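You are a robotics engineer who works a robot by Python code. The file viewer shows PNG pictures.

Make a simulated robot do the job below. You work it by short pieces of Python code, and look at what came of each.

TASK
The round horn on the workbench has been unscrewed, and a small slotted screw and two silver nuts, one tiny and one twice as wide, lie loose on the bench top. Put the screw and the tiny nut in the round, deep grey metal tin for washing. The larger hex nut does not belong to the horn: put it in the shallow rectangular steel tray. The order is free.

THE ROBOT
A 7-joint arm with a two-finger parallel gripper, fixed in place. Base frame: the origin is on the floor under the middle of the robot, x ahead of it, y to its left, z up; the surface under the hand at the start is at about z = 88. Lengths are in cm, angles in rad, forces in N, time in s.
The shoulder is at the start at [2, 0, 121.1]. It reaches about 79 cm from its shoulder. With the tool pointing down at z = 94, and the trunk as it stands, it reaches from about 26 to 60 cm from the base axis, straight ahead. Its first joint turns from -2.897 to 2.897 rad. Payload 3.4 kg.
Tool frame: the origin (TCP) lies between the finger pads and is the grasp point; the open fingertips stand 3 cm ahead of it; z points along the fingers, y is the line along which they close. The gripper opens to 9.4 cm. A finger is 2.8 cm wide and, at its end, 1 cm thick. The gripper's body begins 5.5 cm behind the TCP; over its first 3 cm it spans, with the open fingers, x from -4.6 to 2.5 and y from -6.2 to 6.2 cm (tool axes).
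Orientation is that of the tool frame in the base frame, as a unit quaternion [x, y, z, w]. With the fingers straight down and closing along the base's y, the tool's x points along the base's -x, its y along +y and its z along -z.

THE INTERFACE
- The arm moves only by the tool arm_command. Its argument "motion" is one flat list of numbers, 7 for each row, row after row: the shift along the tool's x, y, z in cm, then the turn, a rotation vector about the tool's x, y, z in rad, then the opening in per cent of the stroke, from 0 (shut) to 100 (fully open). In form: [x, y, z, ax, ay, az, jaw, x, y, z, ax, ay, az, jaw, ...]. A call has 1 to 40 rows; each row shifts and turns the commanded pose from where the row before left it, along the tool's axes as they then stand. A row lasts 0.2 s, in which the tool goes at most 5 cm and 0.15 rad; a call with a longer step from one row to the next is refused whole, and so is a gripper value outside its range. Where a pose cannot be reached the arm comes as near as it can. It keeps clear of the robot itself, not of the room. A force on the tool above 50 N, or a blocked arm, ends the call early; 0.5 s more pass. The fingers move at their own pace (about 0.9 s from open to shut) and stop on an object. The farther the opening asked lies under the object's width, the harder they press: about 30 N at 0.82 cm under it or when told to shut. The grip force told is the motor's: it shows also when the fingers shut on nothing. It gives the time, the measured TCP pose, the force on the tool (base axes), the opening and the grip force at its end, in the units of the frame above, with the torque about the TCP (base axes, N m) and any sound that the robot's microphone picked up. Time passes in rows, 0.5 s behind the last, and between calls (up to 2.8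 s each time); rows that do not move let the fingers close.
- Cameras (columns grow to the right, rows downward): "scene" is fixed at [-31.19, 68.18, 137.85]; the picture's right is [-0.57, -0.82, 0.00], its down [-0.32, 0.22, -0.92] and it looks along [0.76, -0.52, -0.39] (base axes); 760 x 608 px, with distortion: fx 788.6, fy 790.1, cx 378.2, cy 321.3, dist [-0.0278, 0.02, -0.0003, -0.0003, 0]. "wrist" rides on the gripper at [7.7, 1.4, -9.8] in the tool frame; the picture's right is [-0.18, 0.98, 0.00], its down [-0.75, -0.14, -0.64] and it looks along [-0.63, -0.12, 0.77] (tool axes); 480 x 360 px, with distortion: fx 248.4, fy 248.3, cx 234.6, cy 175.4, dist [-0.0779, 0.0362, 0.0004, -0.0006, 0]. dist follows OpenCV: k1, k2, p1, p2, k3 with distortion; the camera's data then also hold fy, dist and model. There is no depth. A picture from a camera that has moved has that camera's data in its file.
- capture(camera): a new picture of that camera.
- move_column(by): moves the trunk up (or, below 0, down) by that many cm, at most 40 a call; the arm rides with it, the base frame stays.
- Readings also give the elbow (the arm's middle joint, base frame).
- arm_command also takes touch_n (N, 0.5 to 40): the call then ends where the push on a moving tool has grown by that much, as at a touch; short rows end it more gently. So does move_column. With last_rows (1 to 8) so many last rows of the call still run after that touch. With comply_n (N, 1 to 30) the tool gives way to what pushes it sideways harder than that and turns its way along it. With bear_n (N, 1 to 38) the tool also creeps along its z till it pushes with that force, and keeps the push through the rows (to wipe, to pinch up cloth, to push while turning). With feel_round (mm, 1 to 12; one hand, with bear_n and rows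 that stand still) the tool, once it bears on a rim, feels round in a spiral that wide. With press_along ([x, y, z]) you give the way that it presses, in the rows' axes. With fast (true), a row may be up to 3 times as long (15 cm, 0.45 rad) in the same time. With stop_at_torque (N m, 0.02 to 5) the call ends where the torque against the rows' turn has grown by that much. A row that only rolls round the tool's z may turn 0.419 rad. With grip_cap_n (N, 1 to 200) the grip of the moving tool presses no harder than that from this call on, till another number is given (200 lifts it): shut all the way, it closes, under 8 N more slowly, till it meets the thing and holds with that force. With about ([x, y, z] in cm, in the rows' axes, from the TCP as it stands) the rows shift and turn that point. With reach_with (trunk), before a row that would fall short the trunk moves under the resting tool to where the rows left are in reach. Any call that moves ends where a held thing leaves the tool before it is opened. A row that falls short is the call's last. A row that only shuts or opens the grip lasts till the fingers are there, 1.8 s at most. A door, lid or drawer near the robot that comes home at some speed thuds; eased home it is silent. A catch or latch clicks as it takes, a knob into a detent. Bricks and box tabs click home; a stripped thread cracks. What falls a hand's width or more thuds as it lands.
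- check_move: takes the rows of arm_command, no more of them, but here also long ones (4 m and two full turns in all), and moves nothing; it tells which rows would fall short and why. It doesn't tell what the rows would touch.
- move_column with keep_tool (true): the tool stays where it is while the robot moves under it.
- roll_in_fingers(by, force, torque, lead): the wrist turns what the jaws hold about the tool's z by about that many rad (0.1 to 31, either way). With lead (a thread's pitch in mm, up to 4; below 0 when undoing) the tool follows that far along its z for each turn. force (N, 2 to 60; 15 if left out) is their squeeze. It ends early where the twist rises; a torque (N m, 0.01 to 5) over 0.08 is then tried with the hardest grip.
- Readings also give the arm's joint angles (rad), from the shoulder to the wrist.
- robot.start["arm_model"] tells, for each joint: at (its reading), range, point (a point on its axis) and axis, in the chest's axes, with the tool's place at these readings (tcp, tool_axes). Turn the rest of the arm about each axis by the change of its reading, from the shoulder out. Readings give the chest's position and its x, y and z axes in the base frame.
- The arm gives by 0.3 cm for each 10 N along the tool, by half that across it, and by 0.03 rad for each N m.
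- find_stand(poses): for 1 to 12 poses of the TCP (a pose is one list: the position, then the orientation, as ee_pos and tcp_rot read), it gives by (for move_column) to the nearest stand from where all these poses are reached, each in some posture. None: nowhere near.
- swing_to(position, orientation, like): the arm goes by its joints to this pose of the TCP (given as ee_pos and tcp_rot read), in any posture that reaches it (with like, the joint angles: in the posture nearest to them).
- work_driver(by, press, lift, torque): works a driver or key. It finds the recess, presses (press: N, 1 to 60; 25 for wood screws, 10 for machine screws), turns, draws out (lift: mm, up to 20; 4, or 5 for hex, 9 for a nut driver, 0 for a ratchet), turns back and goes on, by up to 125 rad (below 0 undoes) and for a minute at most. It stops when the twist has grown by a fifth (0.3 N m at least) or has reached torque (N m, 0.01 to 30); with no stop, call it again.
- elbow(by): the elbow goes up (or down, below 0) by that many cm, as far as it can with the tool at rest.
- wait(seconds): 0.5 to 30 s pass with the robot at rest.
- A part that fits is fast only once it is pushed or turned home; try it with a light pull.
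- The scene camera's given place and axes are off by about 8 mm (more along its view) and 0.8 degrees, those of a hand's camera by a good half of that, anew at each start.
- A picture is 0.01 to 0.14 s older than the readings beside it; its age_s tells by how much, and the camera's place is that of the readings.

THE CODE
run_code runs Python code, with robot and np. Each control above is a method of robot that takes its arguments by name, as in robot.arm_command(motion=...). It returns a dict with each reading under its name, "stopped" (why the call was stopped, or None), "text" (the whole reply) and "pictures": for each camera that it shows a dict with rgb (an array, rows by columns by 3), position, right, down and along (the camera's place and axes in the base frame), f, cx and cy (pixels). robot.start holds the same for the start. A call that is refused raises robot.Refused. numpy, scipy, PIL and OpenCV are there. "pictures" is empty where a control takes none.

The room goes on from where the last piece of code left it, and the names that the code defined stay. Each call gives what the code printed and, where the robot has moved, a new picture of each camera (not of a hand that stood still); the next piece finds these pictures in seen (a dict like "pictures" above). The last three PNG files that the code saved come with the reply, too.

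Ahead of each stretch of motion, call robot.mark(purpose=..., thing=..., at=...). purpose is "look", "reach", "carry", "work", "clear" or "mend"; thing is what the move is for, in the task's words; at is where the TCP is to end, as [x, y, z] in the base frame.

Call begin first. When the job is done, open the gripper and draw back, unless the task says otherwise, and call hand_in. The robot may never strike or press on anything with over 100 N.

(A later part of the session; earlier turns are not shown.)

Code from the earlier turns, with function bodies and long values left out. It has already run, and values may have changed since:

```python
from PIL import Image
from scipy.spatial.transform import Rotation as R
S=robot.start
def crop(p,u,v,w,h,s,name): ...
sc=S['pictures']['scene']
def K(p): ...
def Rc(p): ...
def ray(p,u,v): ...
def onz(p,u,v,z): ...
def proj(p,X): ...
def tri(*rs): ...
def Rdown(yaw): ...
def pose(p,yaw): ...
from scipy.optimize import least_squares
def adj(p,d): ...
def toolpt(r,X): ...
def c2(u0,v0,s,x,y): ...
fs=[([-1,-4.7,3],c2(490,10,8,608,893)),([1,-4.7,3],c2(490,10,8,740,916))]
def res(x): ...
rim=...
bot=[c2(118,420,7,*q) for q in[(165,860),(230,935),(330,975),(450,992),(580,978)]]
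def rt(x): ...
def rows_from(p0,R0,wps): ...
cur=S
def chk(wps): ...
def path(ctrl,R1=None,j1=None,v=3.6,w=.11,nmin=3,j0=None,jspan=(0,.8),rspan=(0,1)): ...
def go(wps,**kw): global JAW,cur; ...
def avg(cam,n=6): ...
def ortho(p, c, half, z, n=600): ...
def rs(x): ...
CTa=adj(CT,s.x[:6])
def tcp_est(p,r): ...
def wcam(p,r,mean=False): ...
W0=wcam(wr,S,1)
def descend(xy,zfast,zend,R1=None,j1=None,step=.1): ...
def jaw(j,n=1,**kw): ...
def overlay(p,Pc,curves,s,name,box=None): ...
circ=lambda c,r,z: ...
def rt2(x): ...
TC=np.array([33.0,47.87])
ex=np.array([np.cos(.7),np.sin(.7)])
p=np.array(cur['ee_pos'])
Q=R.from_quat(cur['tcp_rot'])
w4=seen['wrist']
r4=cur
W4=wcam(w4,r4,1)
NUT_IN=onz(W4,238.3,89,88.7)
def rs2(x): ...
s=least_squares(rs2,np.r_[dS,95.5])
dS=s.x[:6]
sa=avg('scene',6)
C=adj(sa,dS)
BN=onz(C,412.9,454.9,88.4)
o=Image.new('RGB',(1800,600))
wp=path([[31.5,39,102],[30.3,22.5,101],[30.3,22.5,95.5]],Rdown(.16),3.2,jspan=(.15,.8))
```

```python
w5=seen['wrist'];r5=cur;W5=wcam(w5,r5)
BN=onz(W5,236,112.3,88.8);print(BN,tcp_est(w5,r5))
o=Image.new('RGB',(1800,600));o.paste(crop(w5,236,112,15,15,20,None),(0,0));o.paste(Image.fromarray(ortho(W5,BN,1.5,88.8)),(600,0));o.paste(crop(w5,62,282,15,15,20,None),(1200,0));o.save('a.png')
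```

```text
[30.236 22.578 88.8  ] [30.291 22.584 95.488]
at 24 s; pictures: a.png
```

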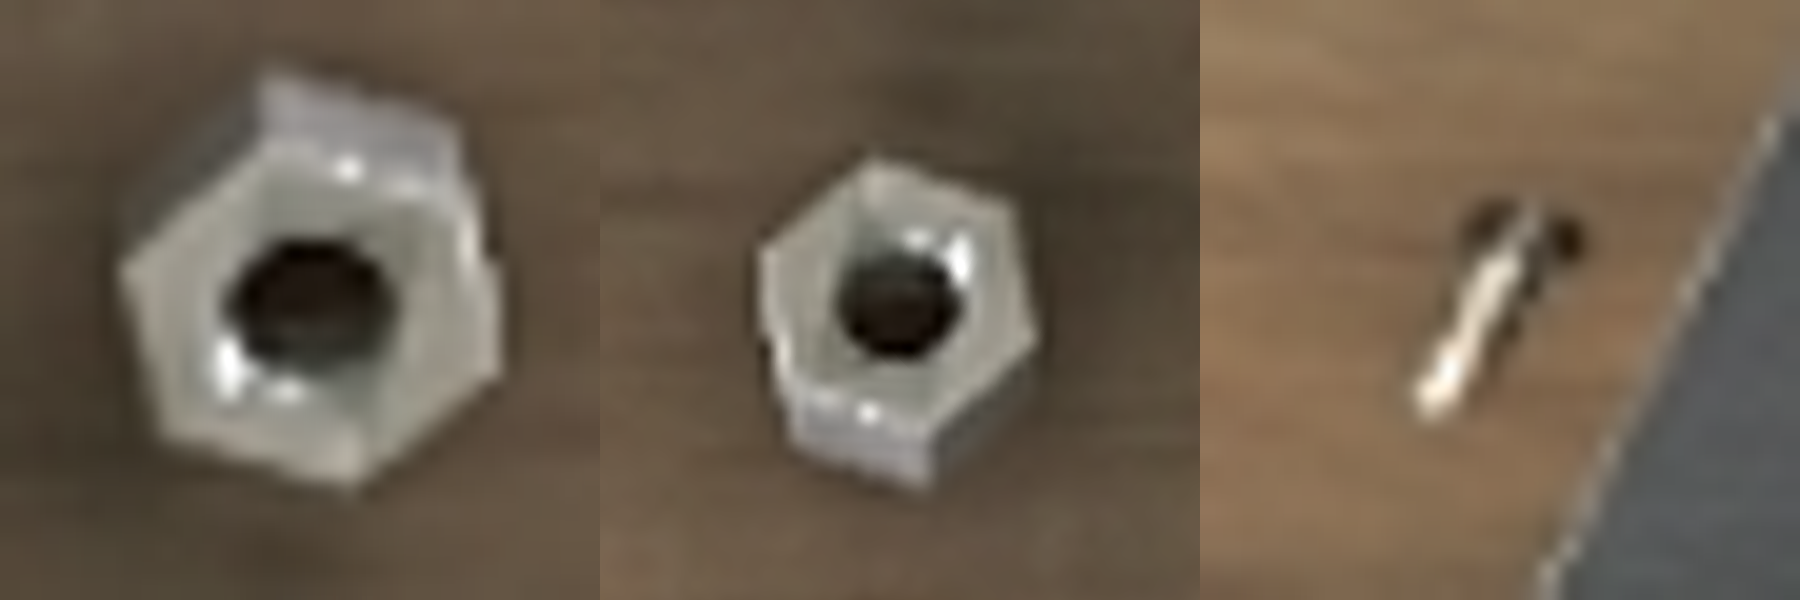

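```python
go(descend([30.28,22.57],91.5,91.1,Rdown(.187),2.8,step=.13),touch_n=2.5)
q=robot.capture(camera='wrist')['pictures']['wrist'];crop(q,238,140,40,35,12,'a.png')
if cur['ee_pos'][2]<91.4: jaw(0,2)
```

```text
clock: 27.4
ee_pos: [30.1, 22.46, 91.05]
tcp_rot: [-0.093, 0.996, -0.004, 0.001]
contact_force: [1.0, -0.2, -0.5]
wrist_torque: [0.01, 0.02, -0.03]
opening: 2.81
grasp_force: 0.0
joint angles: [-0.499, 0.99, 0.295, 2.018, 0.257, 0.152, 0.438]
elbow: [26.72, 14.74, 136.17]
joints allow a turn about the tool's z of: [2.618, -3.491]
trunk travel left (down, up): [-33.0, 5.6]
chest position: [0.17, 0.21, 121.05]
chest axes: [[1.0, 0.0, -0.0014], [0.0, 1.0, -0.0016], [0.0014, 0.0016, 1.0]]
stopped in row 12: the force on the tool changed by as much as was asked; the commanded pose now lies on the row's line, as far along as the tool got
clock: 28.8
ee_pos: [30.15, 22.41, 91.05]
tcp_rot: [-0.093, 0.996, -0.004, 0.0]
contact_force: [-0.8, 0.2, -0.2]
mean force: [-0.21, -0.16, 0.26]
wrist_torque: [-0.02, -0.03, -0.02]
opening: 1.25
grasp_force: 15.5
joint angles: [-0.496, 0.99, 0.295, 2.018, 0.253, 0.152, 0.435]
elbow: [26.8, 14.5, 135.96]
joints allow a turn about the tool's z of: [2.618, -3.491]
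trunk travel left (down, up): [-33.0, 5.6]
chest position: [0.17, 0.21, 121.05]
chest axes: [[1.0, 0.0, -0.0014], [0.0, 1.0, -0.0017], [0.0014, 0.0017, 1.0]]
at 29 s; pictures: scene, wrist, a.png
```

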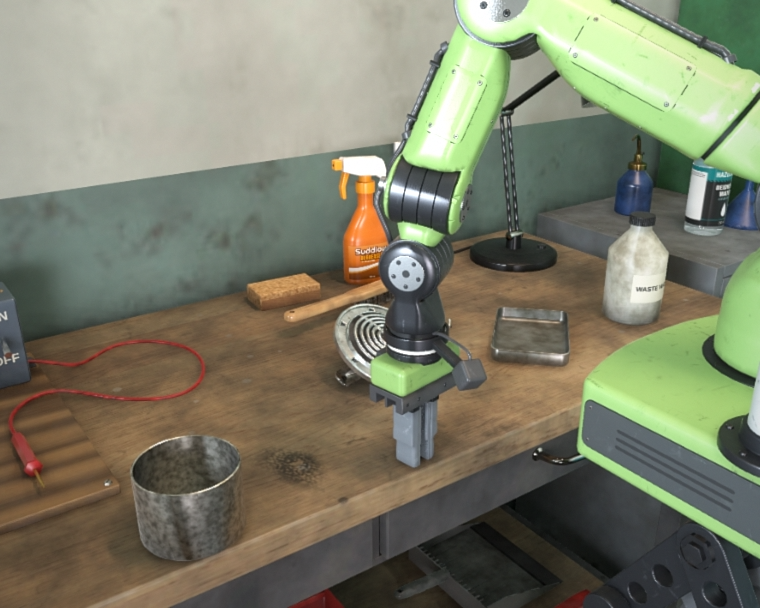

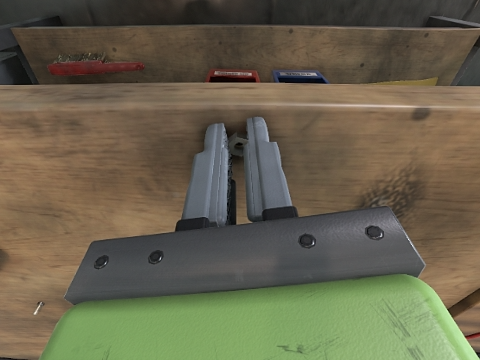

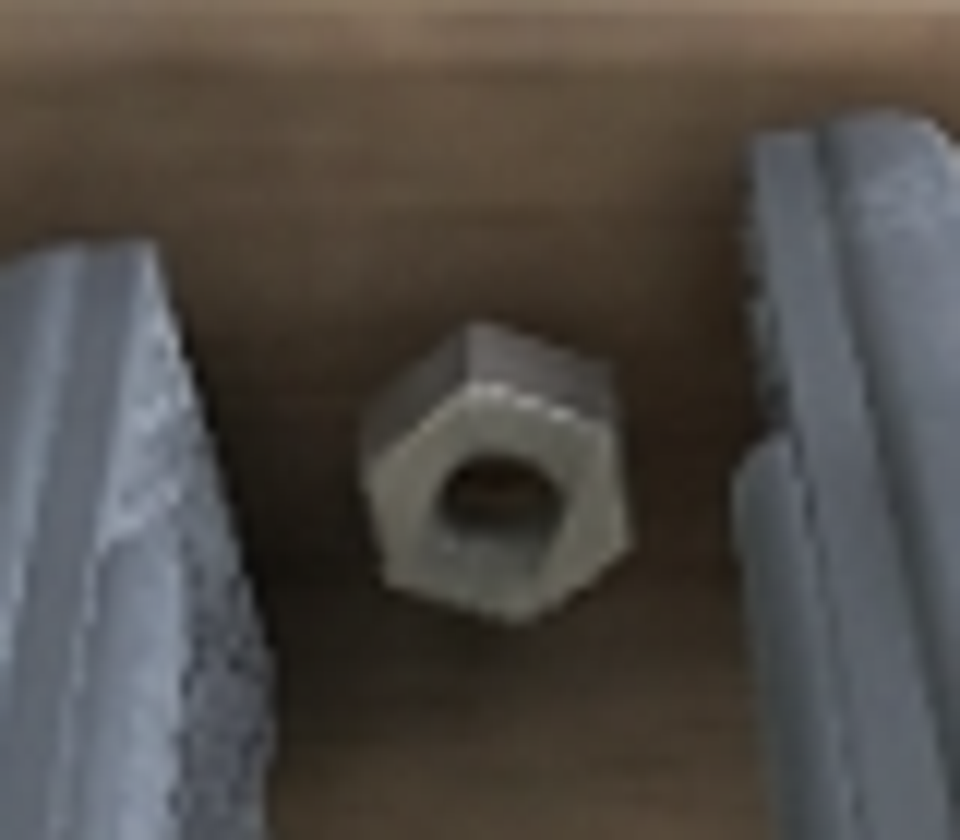

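```python
w6=seen['wrist'];r6=cur
print('lamp',tri(ray(C,582,105),ray(W0,64,275)),tri(ray(C,625,95),ray(W0,0,268)))
print('bottle cap',tri(ray(C,642,215),ray(W0,58,120)))
W5m=wcam(w5,r5,1)
print('screw tip',tri(ray(C,*c2(437,311,25,315,195)),ray(W5m,*c2(47,267,20,240,405)),ray(W0,257,121.3)))
print('screw head',tri(ray(C,*c2(437,311,25,310,395)),ray(W5m,*c2(47,267,20,322,240)),ray(W0,257,117.5)))
wp=path([[30.15,22.41,99],[37,6,100],[44.7,-10.4,99],[44.7,-10.4,93.2]],Rdown(0),rspan=(.1,.85));print(len(wp),chk(wp));print(np.array([w[0] for w in wp]))
```

```text
lamp (array([ 55.876, -29.933, 119.575]), [0.043882158298298696, 0.04388215829826989]) (array([ 50.36 , -32.756, 121.431]), [0.20784918683829265, 0.20784918683826537])
bottle cap (array([ 42.455, -30.368, 104.827]), [0.05618492771227704, 0.056184927712257866])
screw tip (array([56.121, -4.266, 89.24 ]), [0.21820456508667113, 0.25060300774249283, 0.31580725758816275])
screw head (array([55.917, -4.148, 88.036]), [0.18595573760068154, 0.22257953517678267, 0.3295184901736116])
19 every row is in reach
[[ 30.152  22.406  91.404]
 [ 30.177  22.344  92.414]
 [ 30.292  22.071  93.976]
 [ 30.613  21.301  95.889]
 [ 31.274  19.718  97.713]
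 [ 32.266  17.341  98.945]
 [ 33.455  14.493  99.48 ]
 [ 34.747  11.427  99.641]
 [ 36.112   8.262  99.731]
 [ 37.52    5.072  99.747]
 [ 38.938   1.93   99.688]
 [ 40.332  -1.093  99.563]
 [ 41.66   -3.925  99.323]
 [ 42.848  -6.455  98.696]
 [ 43.8    -8.484  97.569]
 [ 44.398  -9.756  96.035]
 [ 44.641 -10.274  94.556]
 [ 44.696 -10.392  93.554]
 [ 44.7   -10.4    93.2  ]]
at 29 s; pictures: scene, wrist
```

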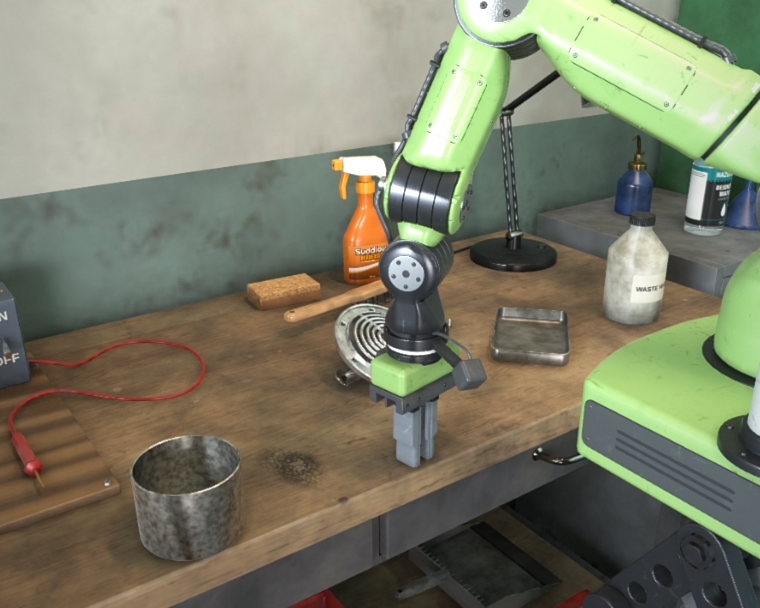

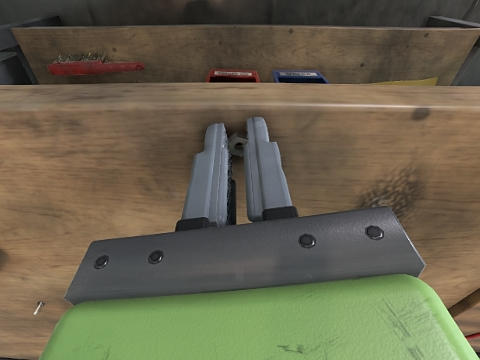

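```python
robot.mark(purpose='carry',thing='larger hex nut',at=[44.7,-10.4,91.4])
go(wp)
if not cur['stopped']: go(descend([44.7,-10.4],91.9,90.9,Rdown(0),step=.125),touch_n=2.5)
```

```text
clock: 33.5
ee_pos: [44.96, -10.3, 93.06]
tcp_rot: [-0.002, 1.0, 0.002, 0.001]
contact_force: [-0.6, 0.9, 1.0]
wrist_torque: [-0.01, -0.04, 0.01]
opening: 1.25
grasp_force: 15.7
joint angles: [0.229, 1.016, -0.017, 1.658, -0.023, 0.464, -0.232]
elbow: [30.56, -6.62, 135.2]
joints allow a turn about the tool's z of: [3.665, -3.142]
trunk travel left (down, up): [-33.0, 5.6]
chest position: [0.26, 0.13, 121.02]
chest axes: [[1.0, 0.0, -0.0018], [0.0, 1.0, -0.0003], [0.0018, 0.0003, 1.0]]
clock: 35.9
ee_pos: [44.5, -10.51, 91.4]
tcp_rot: [-0.002, 1.0, 0.002, 0.001]
contact_force: [-0.6, -0.3, 1.3]
wrist_torque: [0.01, -0.01, 0.01]
opening: 1.25
grasp_force: 15.3
joint angles: [0.236, 1.056, -0.021, 1.653, -0.026, 0.431, -0.239]
elbow: [30.93, -6.84, 133.86]
joints allow a turn about the tool's z of: [3.665, -3.142]
trunk travel left (down, up): [-33.0, 5.6]
chest position: [0.26, 0.13, 121.02]
chest axes: [[1.0, 0.0, -0.0018], [0.0, 1.0, -0.0003], [0.0018, 0.0003, 1.0]]
stopped in row 9: the force on the tool changed by as much as was asked; the commanded pose now lies on the row's line, as far along as the tool got
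at 36 s; pictures: scene, wrist
```

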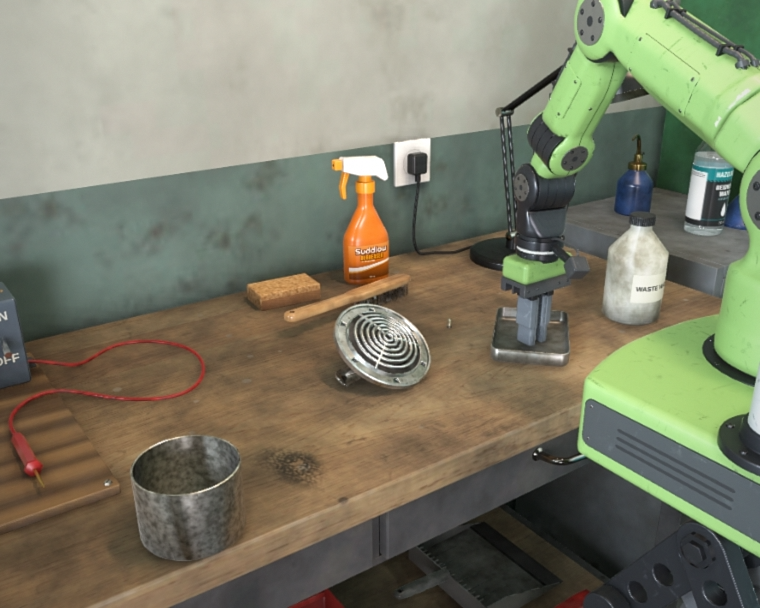

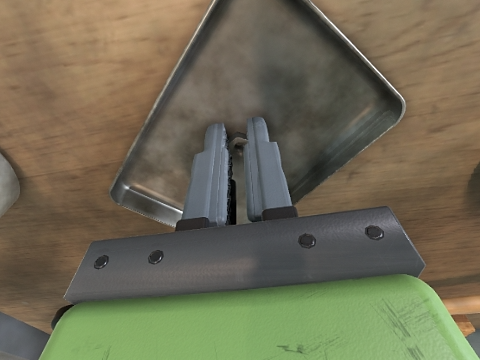

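```python
p=np.array(cur['ee_pos']);Q=R.from_quat(cur['tcp_rot'])
robot.mark(purpose='clear',thing='larger hex nut',at=[float(p[0]),float(p[1]),95.0])
go([(p,Q,2.6)]*2+path([[p[0],p[1],95]],j0=2.6,j1=2.6,v=3))
w7=robot.capture(camera='wrist')['pictures']['wrist'];r7=cur;Image.fromarray(w7['rgb']).resize((960,720),Image.BICUBIC).save('a.png')
robot.mark(purpose='reach',thing='small slotted screw',at=[56.05,-4.2,91.05])
if not cur['stopped']: go(path([[48,-8.6,97.5],[56.05,-4.2,97.5],[56.05,-4.2,94.8]],Rdown(0),2.4,v=3))
```

```text
clock: 37.7
ee_pos: [44.52, -10.43, 95.12]
tcp_rot: [-0.002, 1.0, 0.002, 0.001]
contact_force: [0.4, -0.6, 1.1]
wrist_torque: [-0.04, -0.04, 0.04]
opening: 2.65
grasp_force: 0.0
joint angles: [0.234, 0.958, -0.023, 1.686, -0.026, 0.494, -0.237]
elbow: [29.8, -6.44, 137.04]
joints allow a turn about the tool's z of: [3.491, -3.142]
trunk travel left (down, up): [-33.0, 5.6]
chest position: [0.25, 0.13, 121.03]
chest axes: [[1.0, 0.0, -0.0017], [0.0, 1.0, -0.0003], [0.0017, 0.0003, 1.0]]
clock: 39.7
ee_pos: [56.2, -4.08, 94.6]
tcp_rot: [0.004, 1.0, -0.002, -0.002]
contact_force: [0.7, -0.5, 0.0]
wrist_torque: [0.03, 0.06, 0.02]
opening: 2.34
grasp_force: 0.0
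joint angles: [0.08, 1.25, 0.026, 0.965, 0.044, 0.929, -0.101]
elbow: [33.79, -2.64, 128.06]
joints allow a turn about the tool's z of: [4.014, -3.84]
trunk travel left (down, up): [-33.0, 5.6]
chest position: [0.29, 0.15, 121.03]
chest axes: [[1.0, 0.0, -0.0021], [0.0, 1.0, -0.0005], [0.0021, 0.0005, 1.0]]
at 40 s; pictures: scene, wrist, a.png
```

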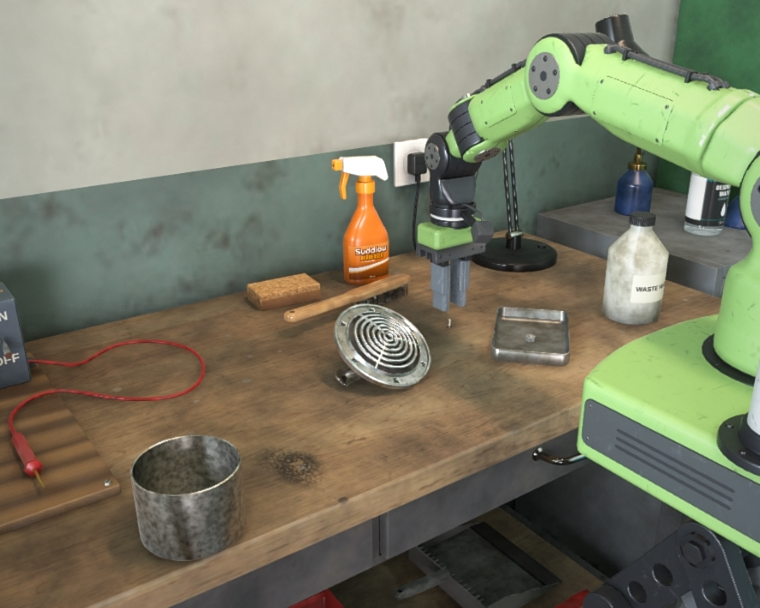

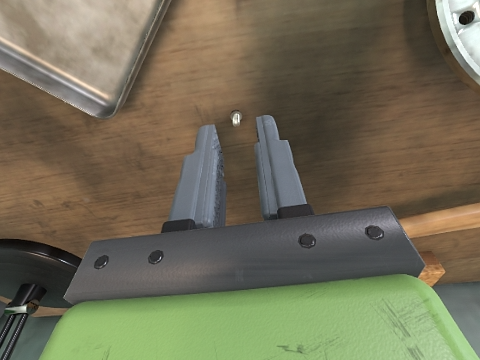

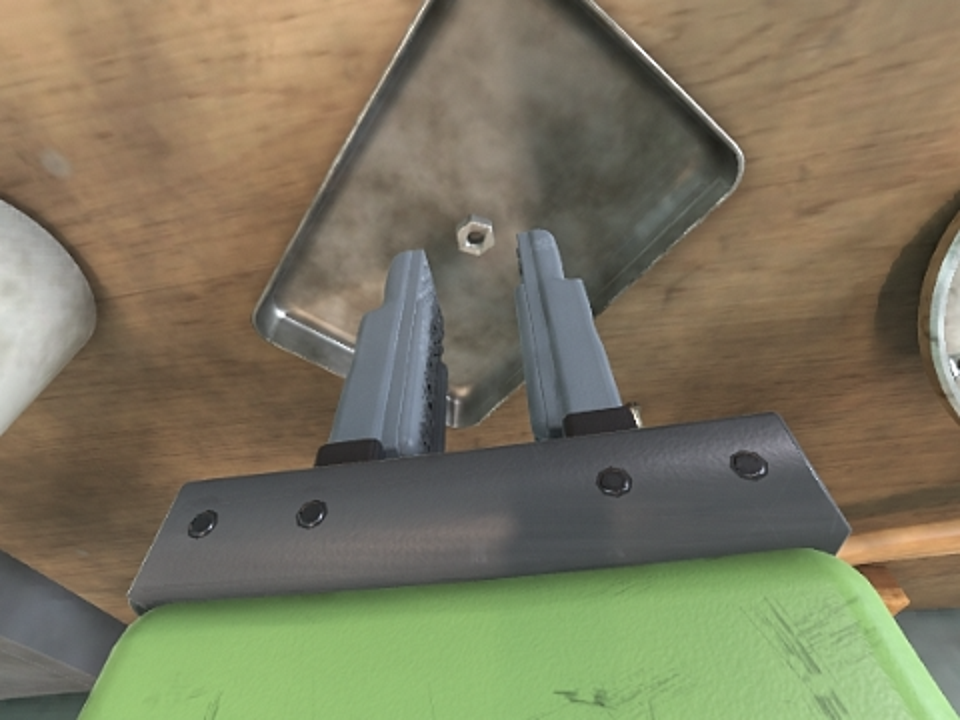

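```python
w8=avg('wrist',4);r8=cur;W8=wcam(w8,r8)
SP=onz(W8,236,116.3,88.28);print(SP,tcp_est(w8,r8),proj(W8,[np.r_[SP[:2],z] for z in(88,89,89.3,89.5)]))
o=Image.new('RGB',(1200,600));o.paste(crop(w8,236,118,15,15,20,None),(0,0));o.paste(Image.fromarray(ortho(W8,SP,1.5,88.28)),(600,0));o.save('a.png')
```

```text
[56.215 -4.265 88.28 ] [56.269 -4.189 94.644] [[236.02  114.555]
 [235.966 120.925]
 [235.949 122.951]
 [235.937 124.334]]
at 40 s; pictures: a.png
```

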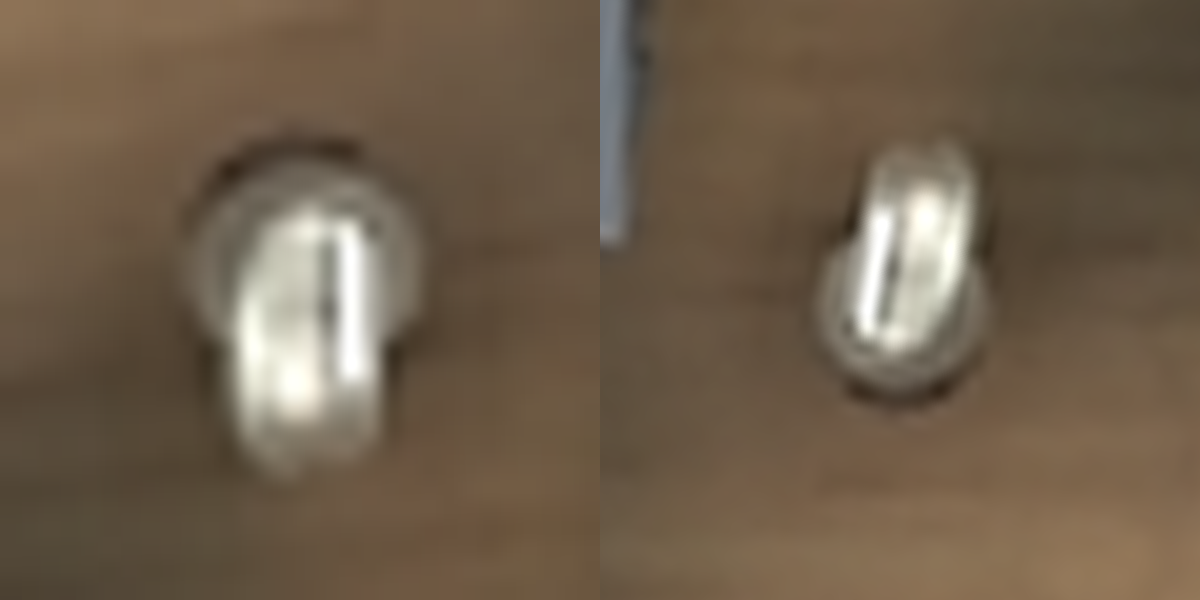

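```python
wp=descend([56.15,-4.27],91.5,90.6,Rdown(0),2.0,step=.11);print(chk(wp))
go(wp,touch_n=2.5)
q=robot.capture(camera='wrist')['pictures']['wrist'];crop(q,238,140,40,35,12,'a.png');print(proj(CTa,[0,0,2.67]))
```

```text
every row is in reach
clock: 43.0
ee_pos: [56.18, -4.42, 91.03]
tcp_rot: [-0.002, 1.0, 0.0, 0.0]
contact_force: [-0.4, 0.5, 1.1]
wrist_torque: [-0.03, -0.03, 0.04]
opening: 2.05
grasp_force: 0.0
joint angles: [0.091, 1.333, 0.024, 0.92, 0.033, 0.887, -0.112]
elbow: [34.04, -2.65, 125.47]
joints allow a turn about the tool's z of: [4.014, -3.84]
trunk travel left (down, up): [-33.0, 5.6]
chest position: [0.3, 0.16, 121.02]
chest axes: [[1.0, 0.0, -0.0021], [0.0, 1.0, -0.0006], [0.0021, 0.0006, 1.0]]
stopped in row 14: the force on the tool changed by as much as was asked; the commanded pose now lies on the row's line, as far along as the tool got
[238.578 142.671]
at 43 s; pictures: scene, wrist, a.png
```

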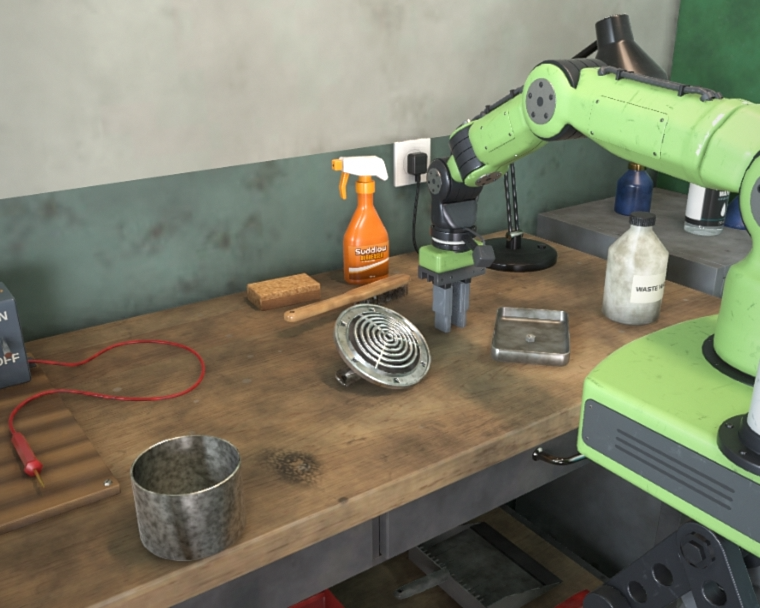

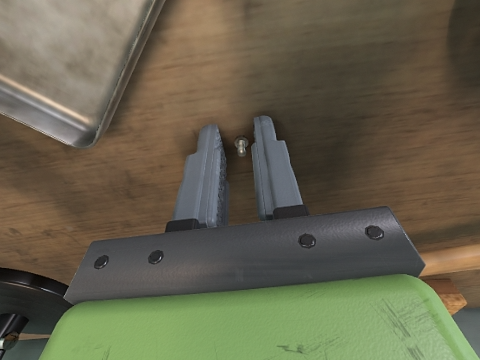

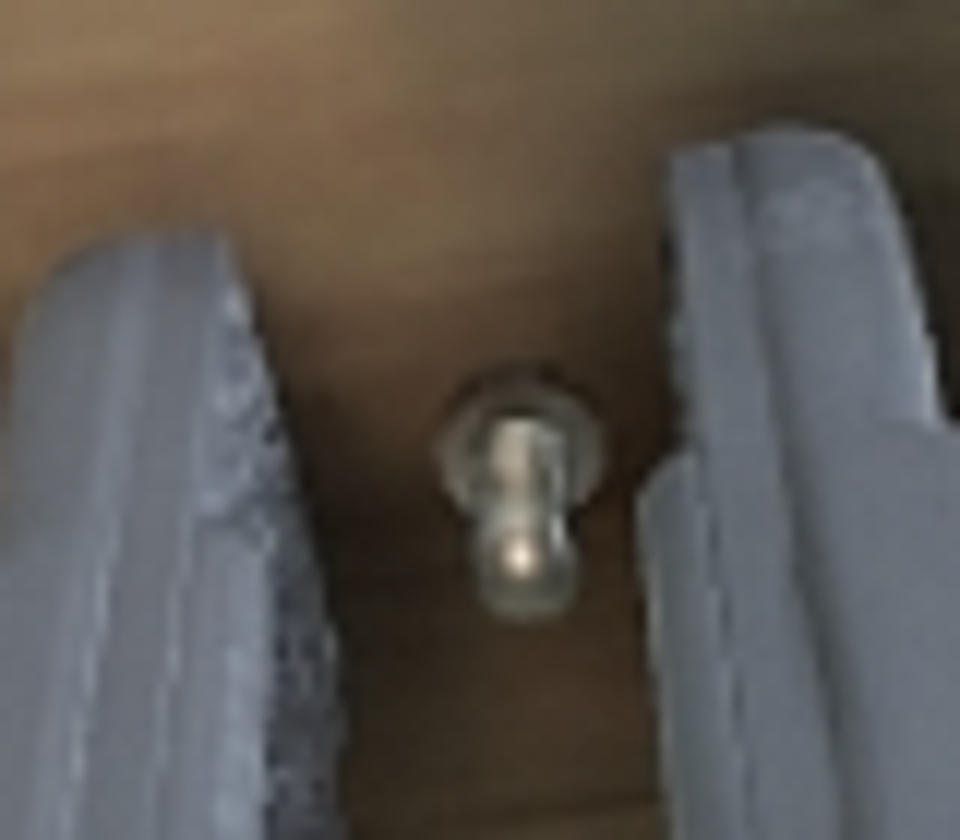

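```python
jaw(0,2)
q=robot.capture(camera='wrist')['pictures']['wrist'];crop(q,238,140,40,35,12,'a.png')
ey=np.array([-ex[1],ex[0]])
for yaw in(.7,1.0):
  for off,lean in(([1.2,0],0),([1.2,0],.06),([1.0,0],.08),([.8,0],.05),([1,-1],0)):
    e1=np.array([np.cos(yaw),np.sin(yaw)]);e2=np.array([-e1[1],e1[0]])
    Q=R.from_rotvec(-lean*np.r_[e2,0])*Rdown(yaw);tip=np.r_[TC+off[0]*e1+off[1]*e2,88.2]
    P=tip-Q.apply([0,0,3]);print(yaw,off,lean,P,chk([([56,-4,104],Rdown(0),0),([33,47.8,103],Q,0),(P,Q,0)])[:90])
```

```text
clock: 44.6
ee_pos: [56.17, -4.44, 91.03]
tcp_rot: [-0.001, 1.0, 0.0, -0.002]
contact_force: [-0.1, 0.1, 0.3]
mean force: [-0.15, -0.04, 1.06]
wrist_torque: [-0.01, -0.03, -0.01]
opening: 0.75
grasp_force: 21.3
joint angles: [0.089, 1.335, 0.023, 0.916, 0.033, 0.89, -0.112]
elbow: [33.89, -2.66, 125.29]
joints allow a turn about the tool's z of: [4.014, -3.84]
trunk travel left (down, up): [-33.0, 5.6]
chest position: [0.29, 0.16, 121.03]
chest axes: [[1.0, 0.0, -0.0021], [0.0, 1.0, -0.0006], [0.0021, 0.0006, 1.0]]
0.7 [1.2, 0] 0 [33.918 48.643 91.2  ] would fall short: row 3 (row 3: the arm is stretched; short by 1.9 cm and 0.0 rad; the las
0.7 [1.2, 0] 0.06 [33.78  48.527 91.195] every row is in reach
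0.7 [1.0, 0] 0.08 [33.581 48.36  91.19 ] every row is in reach
0.7 [0.8, 0] 0.05 [33.497 48.289 91.196] every row is in reach
0.7 [1, -1] 0 [34.409 47.749 91.2  ] every row is in reach
1.0 [1.2, 0] 0 [33.648 48.88  91.2  ] would fall short: row 3 (row 3: the arm is stretched; short by 2.0 cm and 0.0 rad; the las
1.0 [1.2, 0] 0.06 [33.551 48.728 91.195] every row is in reach
1.0 [1.0, 0] 0.08 [33.411 48.51  91.19 ] every row is in reach
1.0 [0.8, 0] 0.05 [33.351 48.417 91.196] every row is in reach
1.0 [1, -1] 0 [34.382 48.171 91.2  ] would fall short: row 3 (row 3: the arm is stretched; short by 1.0 cm and 0.0 rad; the las
at 45 s; pictures: scene, wrist, a.png
```

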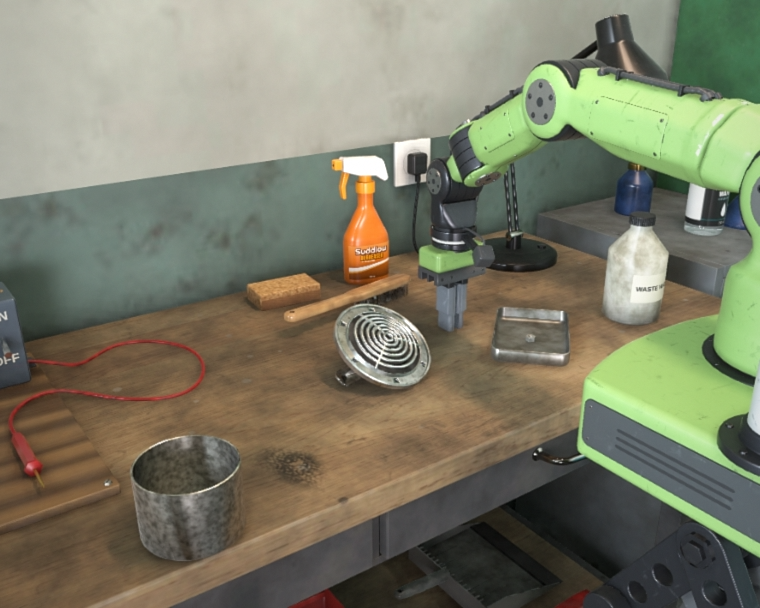

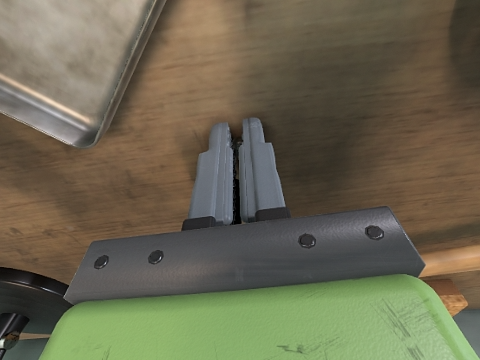

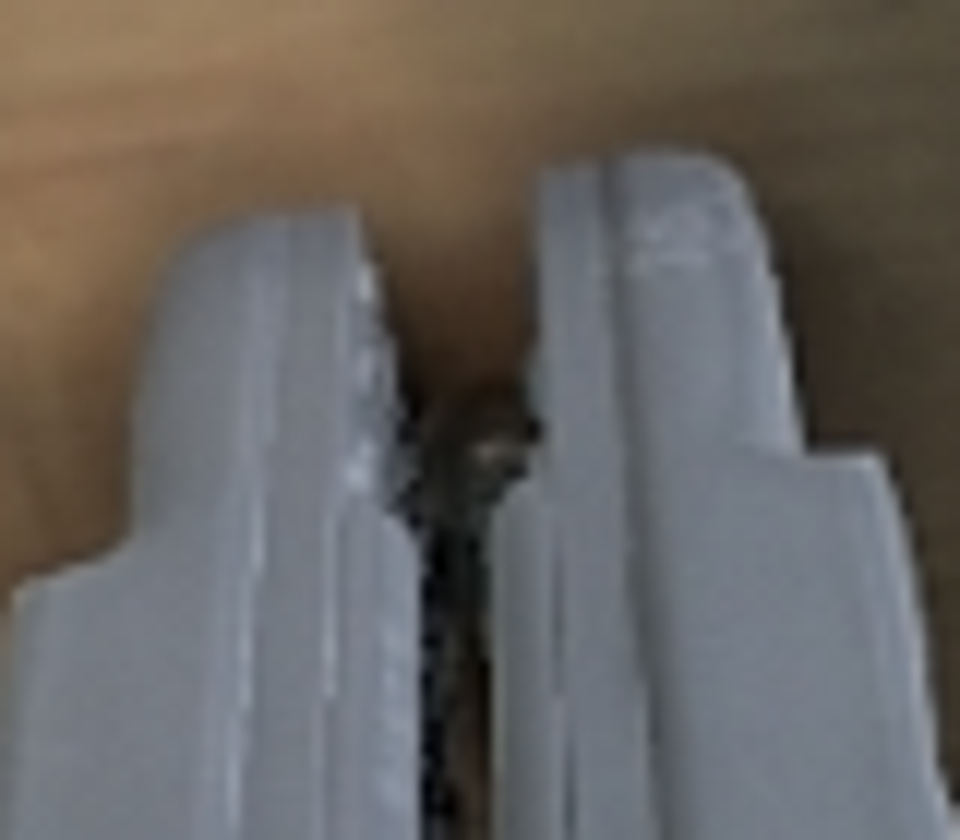

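```python
QS=R.from_rotvec(-.07*np.r_[ey,0])*Rdown(.7);PS=np.r_[TC+1.2*ex,88.5]-QS.apply([0,0,3])
wp=path([[56.17,-4.44,104],[44,22,105],np.r_[PS[:2],104.5],np.r_[PS[:2],101]],QS,rspan=(.1,.92));c=chk(wp+[(PS-[0,0,.4],QS,0)]);print(len(wp),c,PS)
if c.startswith('every'):
    robot.mark(purpose='carry',thing='small slotted screw',at=[float(v) for v in PS])
    go(wp)
    q=robot.capture(camera='wrist')['pictures']['wrist'];Wq=wcam(q,cur)
    overlay(q,Wq,[circ(TC,5,95.56),circ(NUT_IN,.7,88.7)],6,'a.png',(140,20,320,200))
```

```text
28 every row is in reach [33.757 48.508 91.493]
clock: 51.3
ee_pos: [33.66, 48.46, 100.77]
tcp_rot: [-0.341, 0.939, 0.011, 0.037]
contact_force: [-0.3, 0.4, -0.1]
wrist_torque: [0.01, -0.01, -0.02]
opening: 0.75
grasp_force: 21.9
joint angles: [-1.0, 1.22, 0.115, 0.778, 0.284, 1.054, 0.086]
elbow: [18.77, 26.74, 128.93]
joints allow a turn about the tool's z of: [3.316, -4.014]
trunk travel left (down, up): [-33.0, 5.6]
chest position: [0.18, 0.37, 121.11]
chest axes: [[1.0, 0.0, -0.0012], [0.0, 1.0, -0.0025], [0.0012, 0.0025, 1.0]]
at 51 s; pictures: scene, wrist, a.png
```

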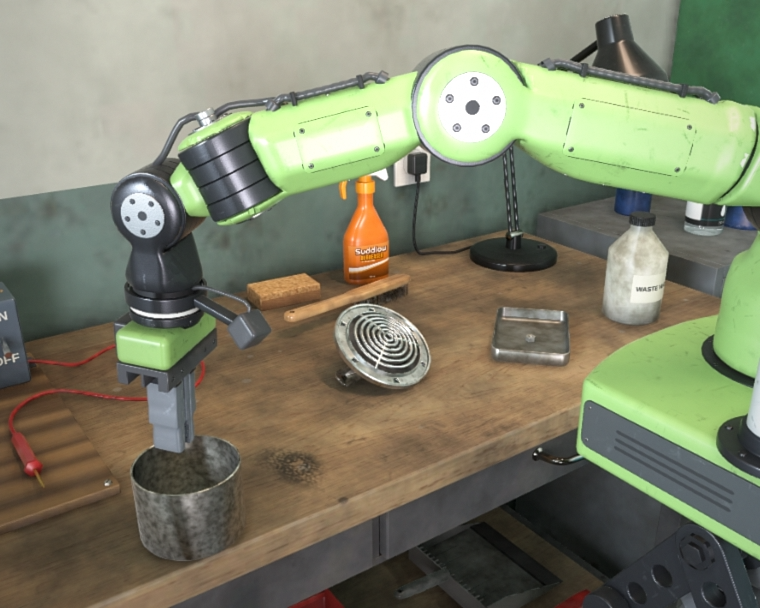

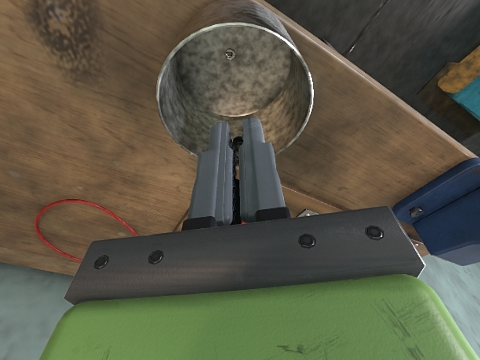

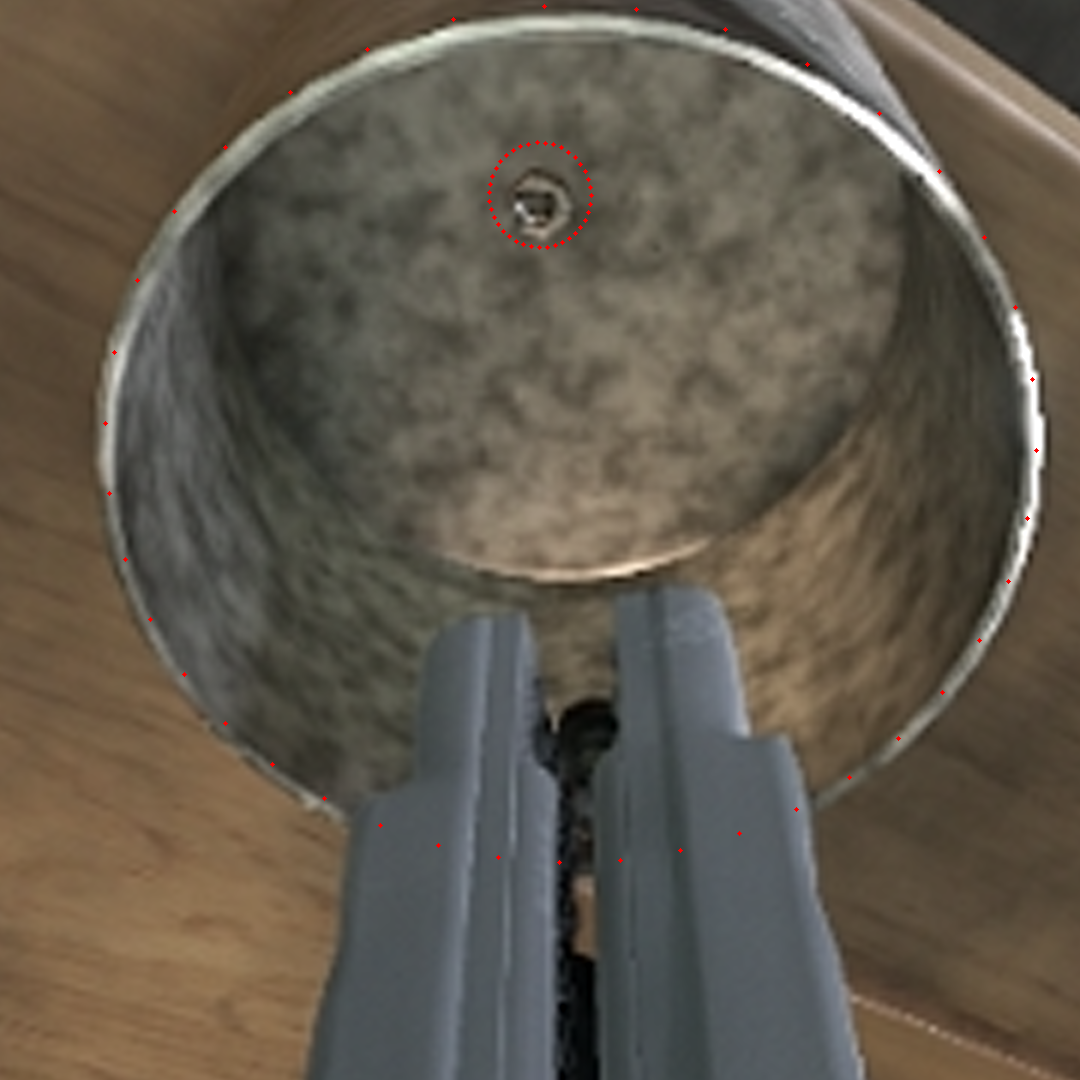

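```python
go(path([np.r_[PS[:2],93.1]],QS,v=2.4))
if not cur['stopped']: go(descend(PS[:2],92.0,91.1,QS,step=.125),touch_n=2.5)
```

```text
clock: 52.6
ee_pos: [33.69, 48.53, 93.16]
tcp_rot: [-0.346, 0.938, 0.013, 0.032]
contact_force: [0.1, 0.1, -0.1]
wrist_torque: [-0.02, 0.04, -0.02]
opening: 0.75
grasp_force: 22.2
joint angles: [-0.993, 1.389, 0.12, 0.696, 0.248, 0.972, 0.096]
elbow: [19.3, 27.36, 123.5]
joints allow a turn about the tool's z of: [3.316, -3.84]
trunk travel left (down, up): [-33.0, 5.6]
chest position: [0.19, 0.38, 121.1]
chest axes: [[1.0, 0.0, -0.0013], [0.0, 1.0, -0.0025], [0.0013, 0.0025, 1.0]]
clock: 55.3
ee_pos: [33.58, 48.61, 91.45]
tcp_rot: [-0.341, 0.939, 0.013, 0.031]
contact_force: [-0.8, 0.4, 0.0]
wrist_torque: [0.03, -0.02, 0.02]
opening: 0.75
grasp_force: 22.2
joint angles: [-0.997, 1.443, 0.113, 0.637, 0.239, 0.979, 0.108]
elbow: [19.4, 27.29, 121.88]
joints allow a turn about the tool's z of: [3.142, -3.84]
trunk travel left (down, up): [-33.0, 5.6]
chest position: [0.18, 0.37, 121.1]
chest axes: [[1.0, 0.0, -0.0013], [0.0, 1.0, -0.0025], [0.0013, 0.0025, 1.0]]
stopped in row 10: the force on the tool changed by as much as was asked; the commanded pose now lies on the row's line, as far along as the tool got
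at 55 s; pictures: scene, wrist
```

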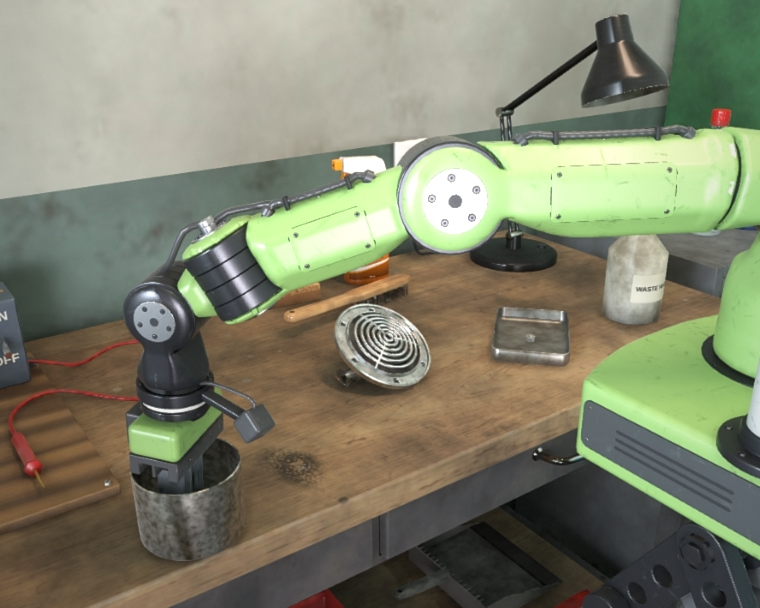

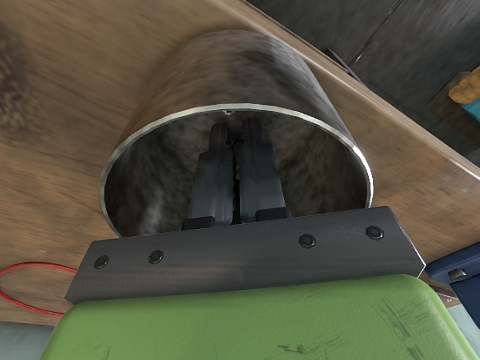

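```python
p=np.array(cur['ee_pos']);Q=R.from_quat(cur['tcp_rot']);end=np.r_[TC-1.5*ex,109]
robot.mark(purpose='clear',thing='small slotted screw',at=[float(v) for v in end])
wp=path([[p[0],p[1],101],[p[0],p[1],104],end],Rdown(.7),j0=2.2,j1=9.4,v=2.6,jspan=(.72,1),rspan=(.5,1))
print([(round(w[0][2],1),round(w[2],1)) for w in wp])
go([(p,Q,2.2)]*2+wp)
q=avg('wrist',3);crop(q,240,75,70,65,8,'a.png')
sf=avg('scene',3);crop(sf,530,335,50,40,10,'b.png')
Image.fromarray(np.clip(np.abs(sf['rgb'].astype(int)-sc['rgb'])*3,0,255).astype(np.uint8)).save('c.png')
```

```text
[(np.float64(91.9), np.float64(2.2)), (np.float64(93.0), np.float64(2.2)), (np.float64(94.7), np.float64(2.2)), (np.float64(96.9), np.float64(2.2)), (np.float64(99.2), np.float64(2.2)), (np.float64(101.7), np.float64(2.2)), (np.float64(104.0), np.float64(2.2)), (np.float64(106.0), np.float64(4.7)), (np.float64(107.6), np.float64(7.2)), (np.float64(108.6), np.float64(8.8)), (np.float64(109.0), np.float64(9.4))]
clock: 58.5
ee_pos: [32.08, 47.01, 109.02]
tcp_rot: [-0.343, 0.939, -0.002, 0.003]
contact_force: [0.1, 0.2, -0.3]
wrist_torque: [-0.03, -0.02, 0.04]
opening: 9.39
grasp_force: 0.0
joint angles: [-1.014, 1.073, 0.077, 0.775, 0.271, 1.283, 0.089]
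elbow: [17.99, 25.49, 133.53]
joints allow a turn about the tool's z of: [3.316, -4.014]
trunk travel left (down, up): [-33.0, 5.6]
chest position: [0.18, 0.37, 121.1]
chest axes: [[1.0, 0.0, -0.0012], [0.0, 1.0, -0.0025], [0.0012, 0.0025, 1.0]]
at 58 s; pictures: scene, wrist, a.png, b.png, c.png
```

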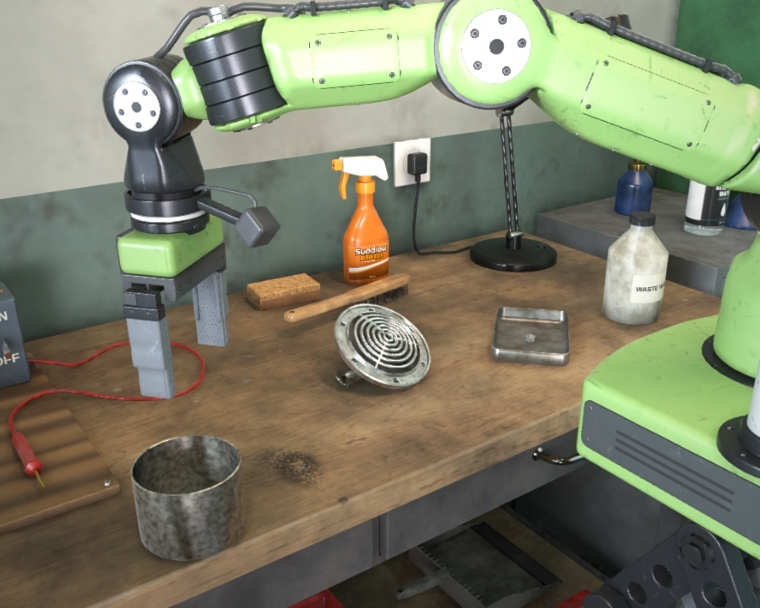

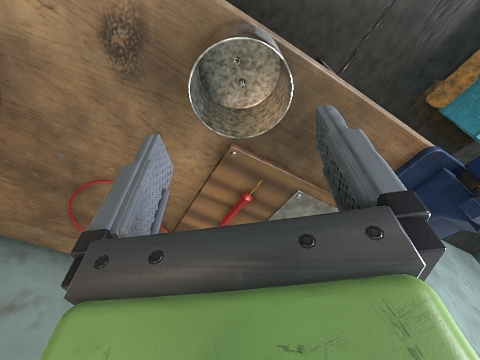

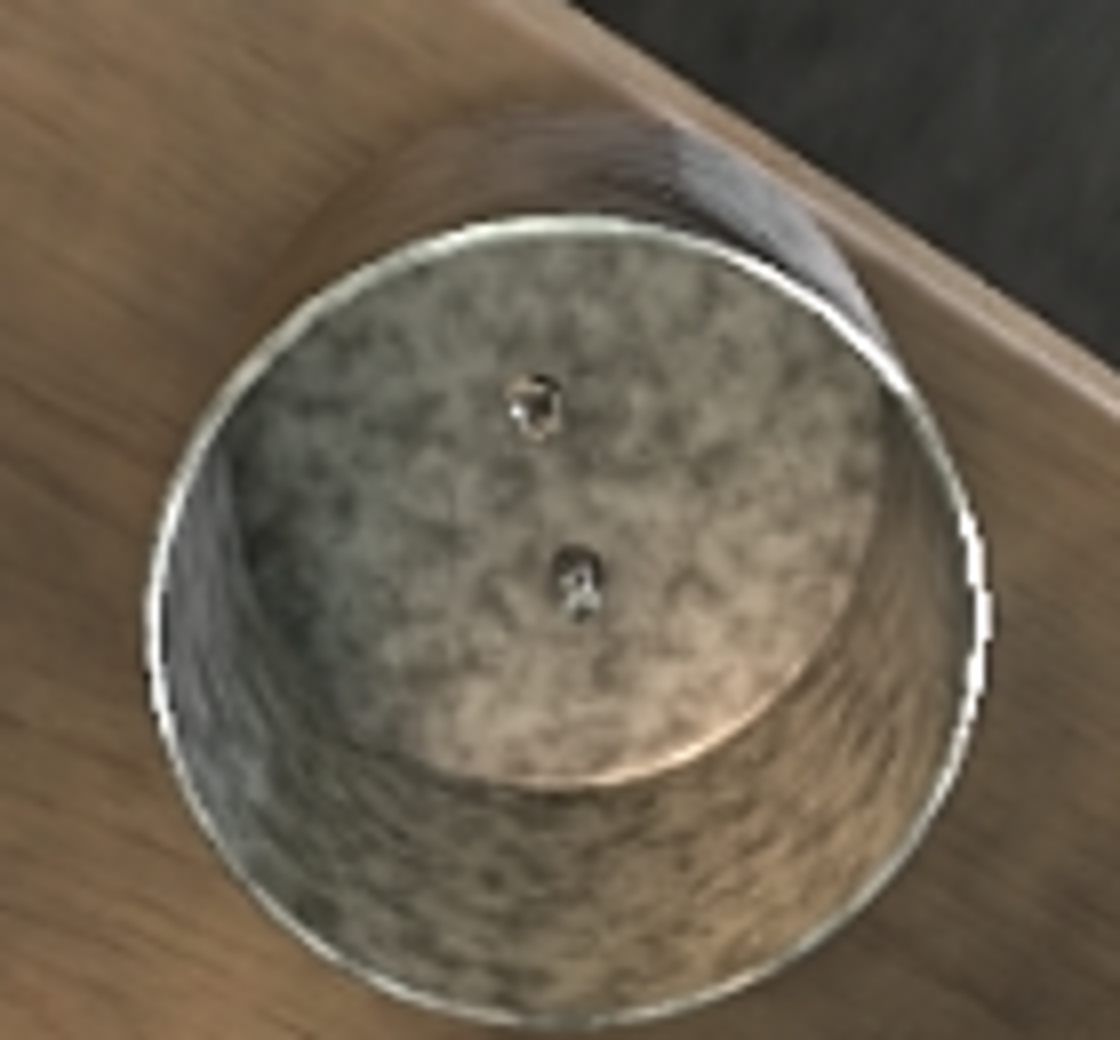

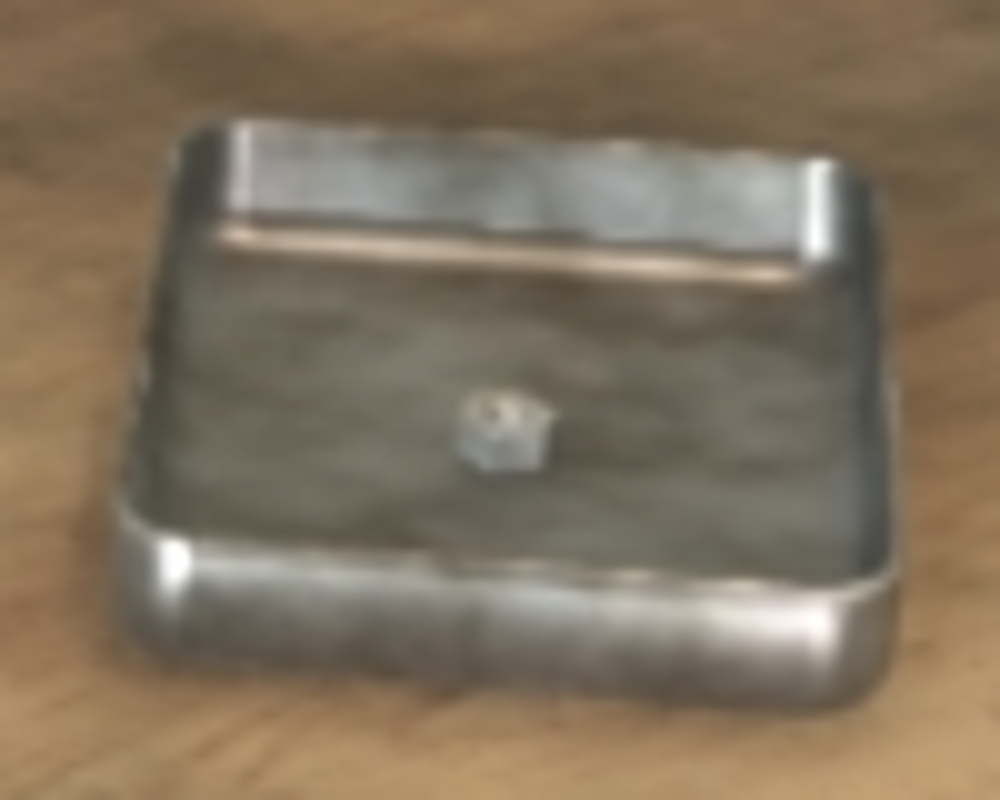

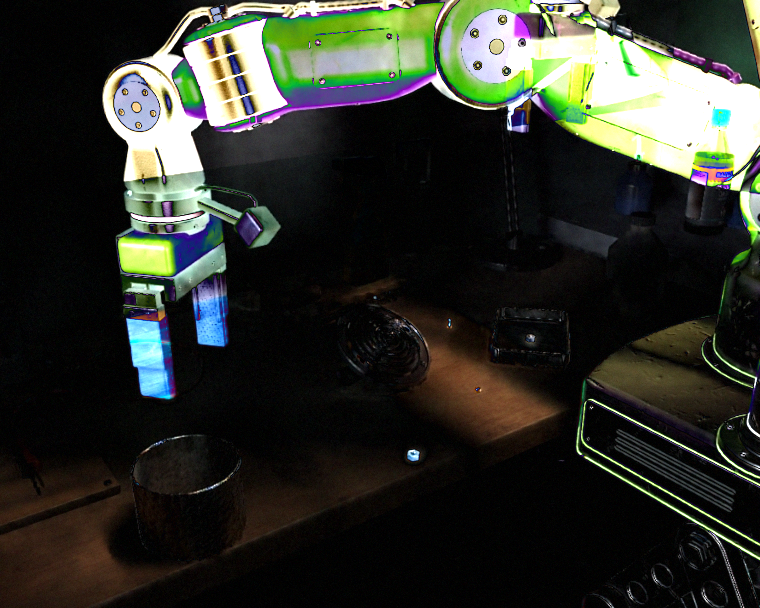

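Request:
hand_in()

```text
Handed in.
```

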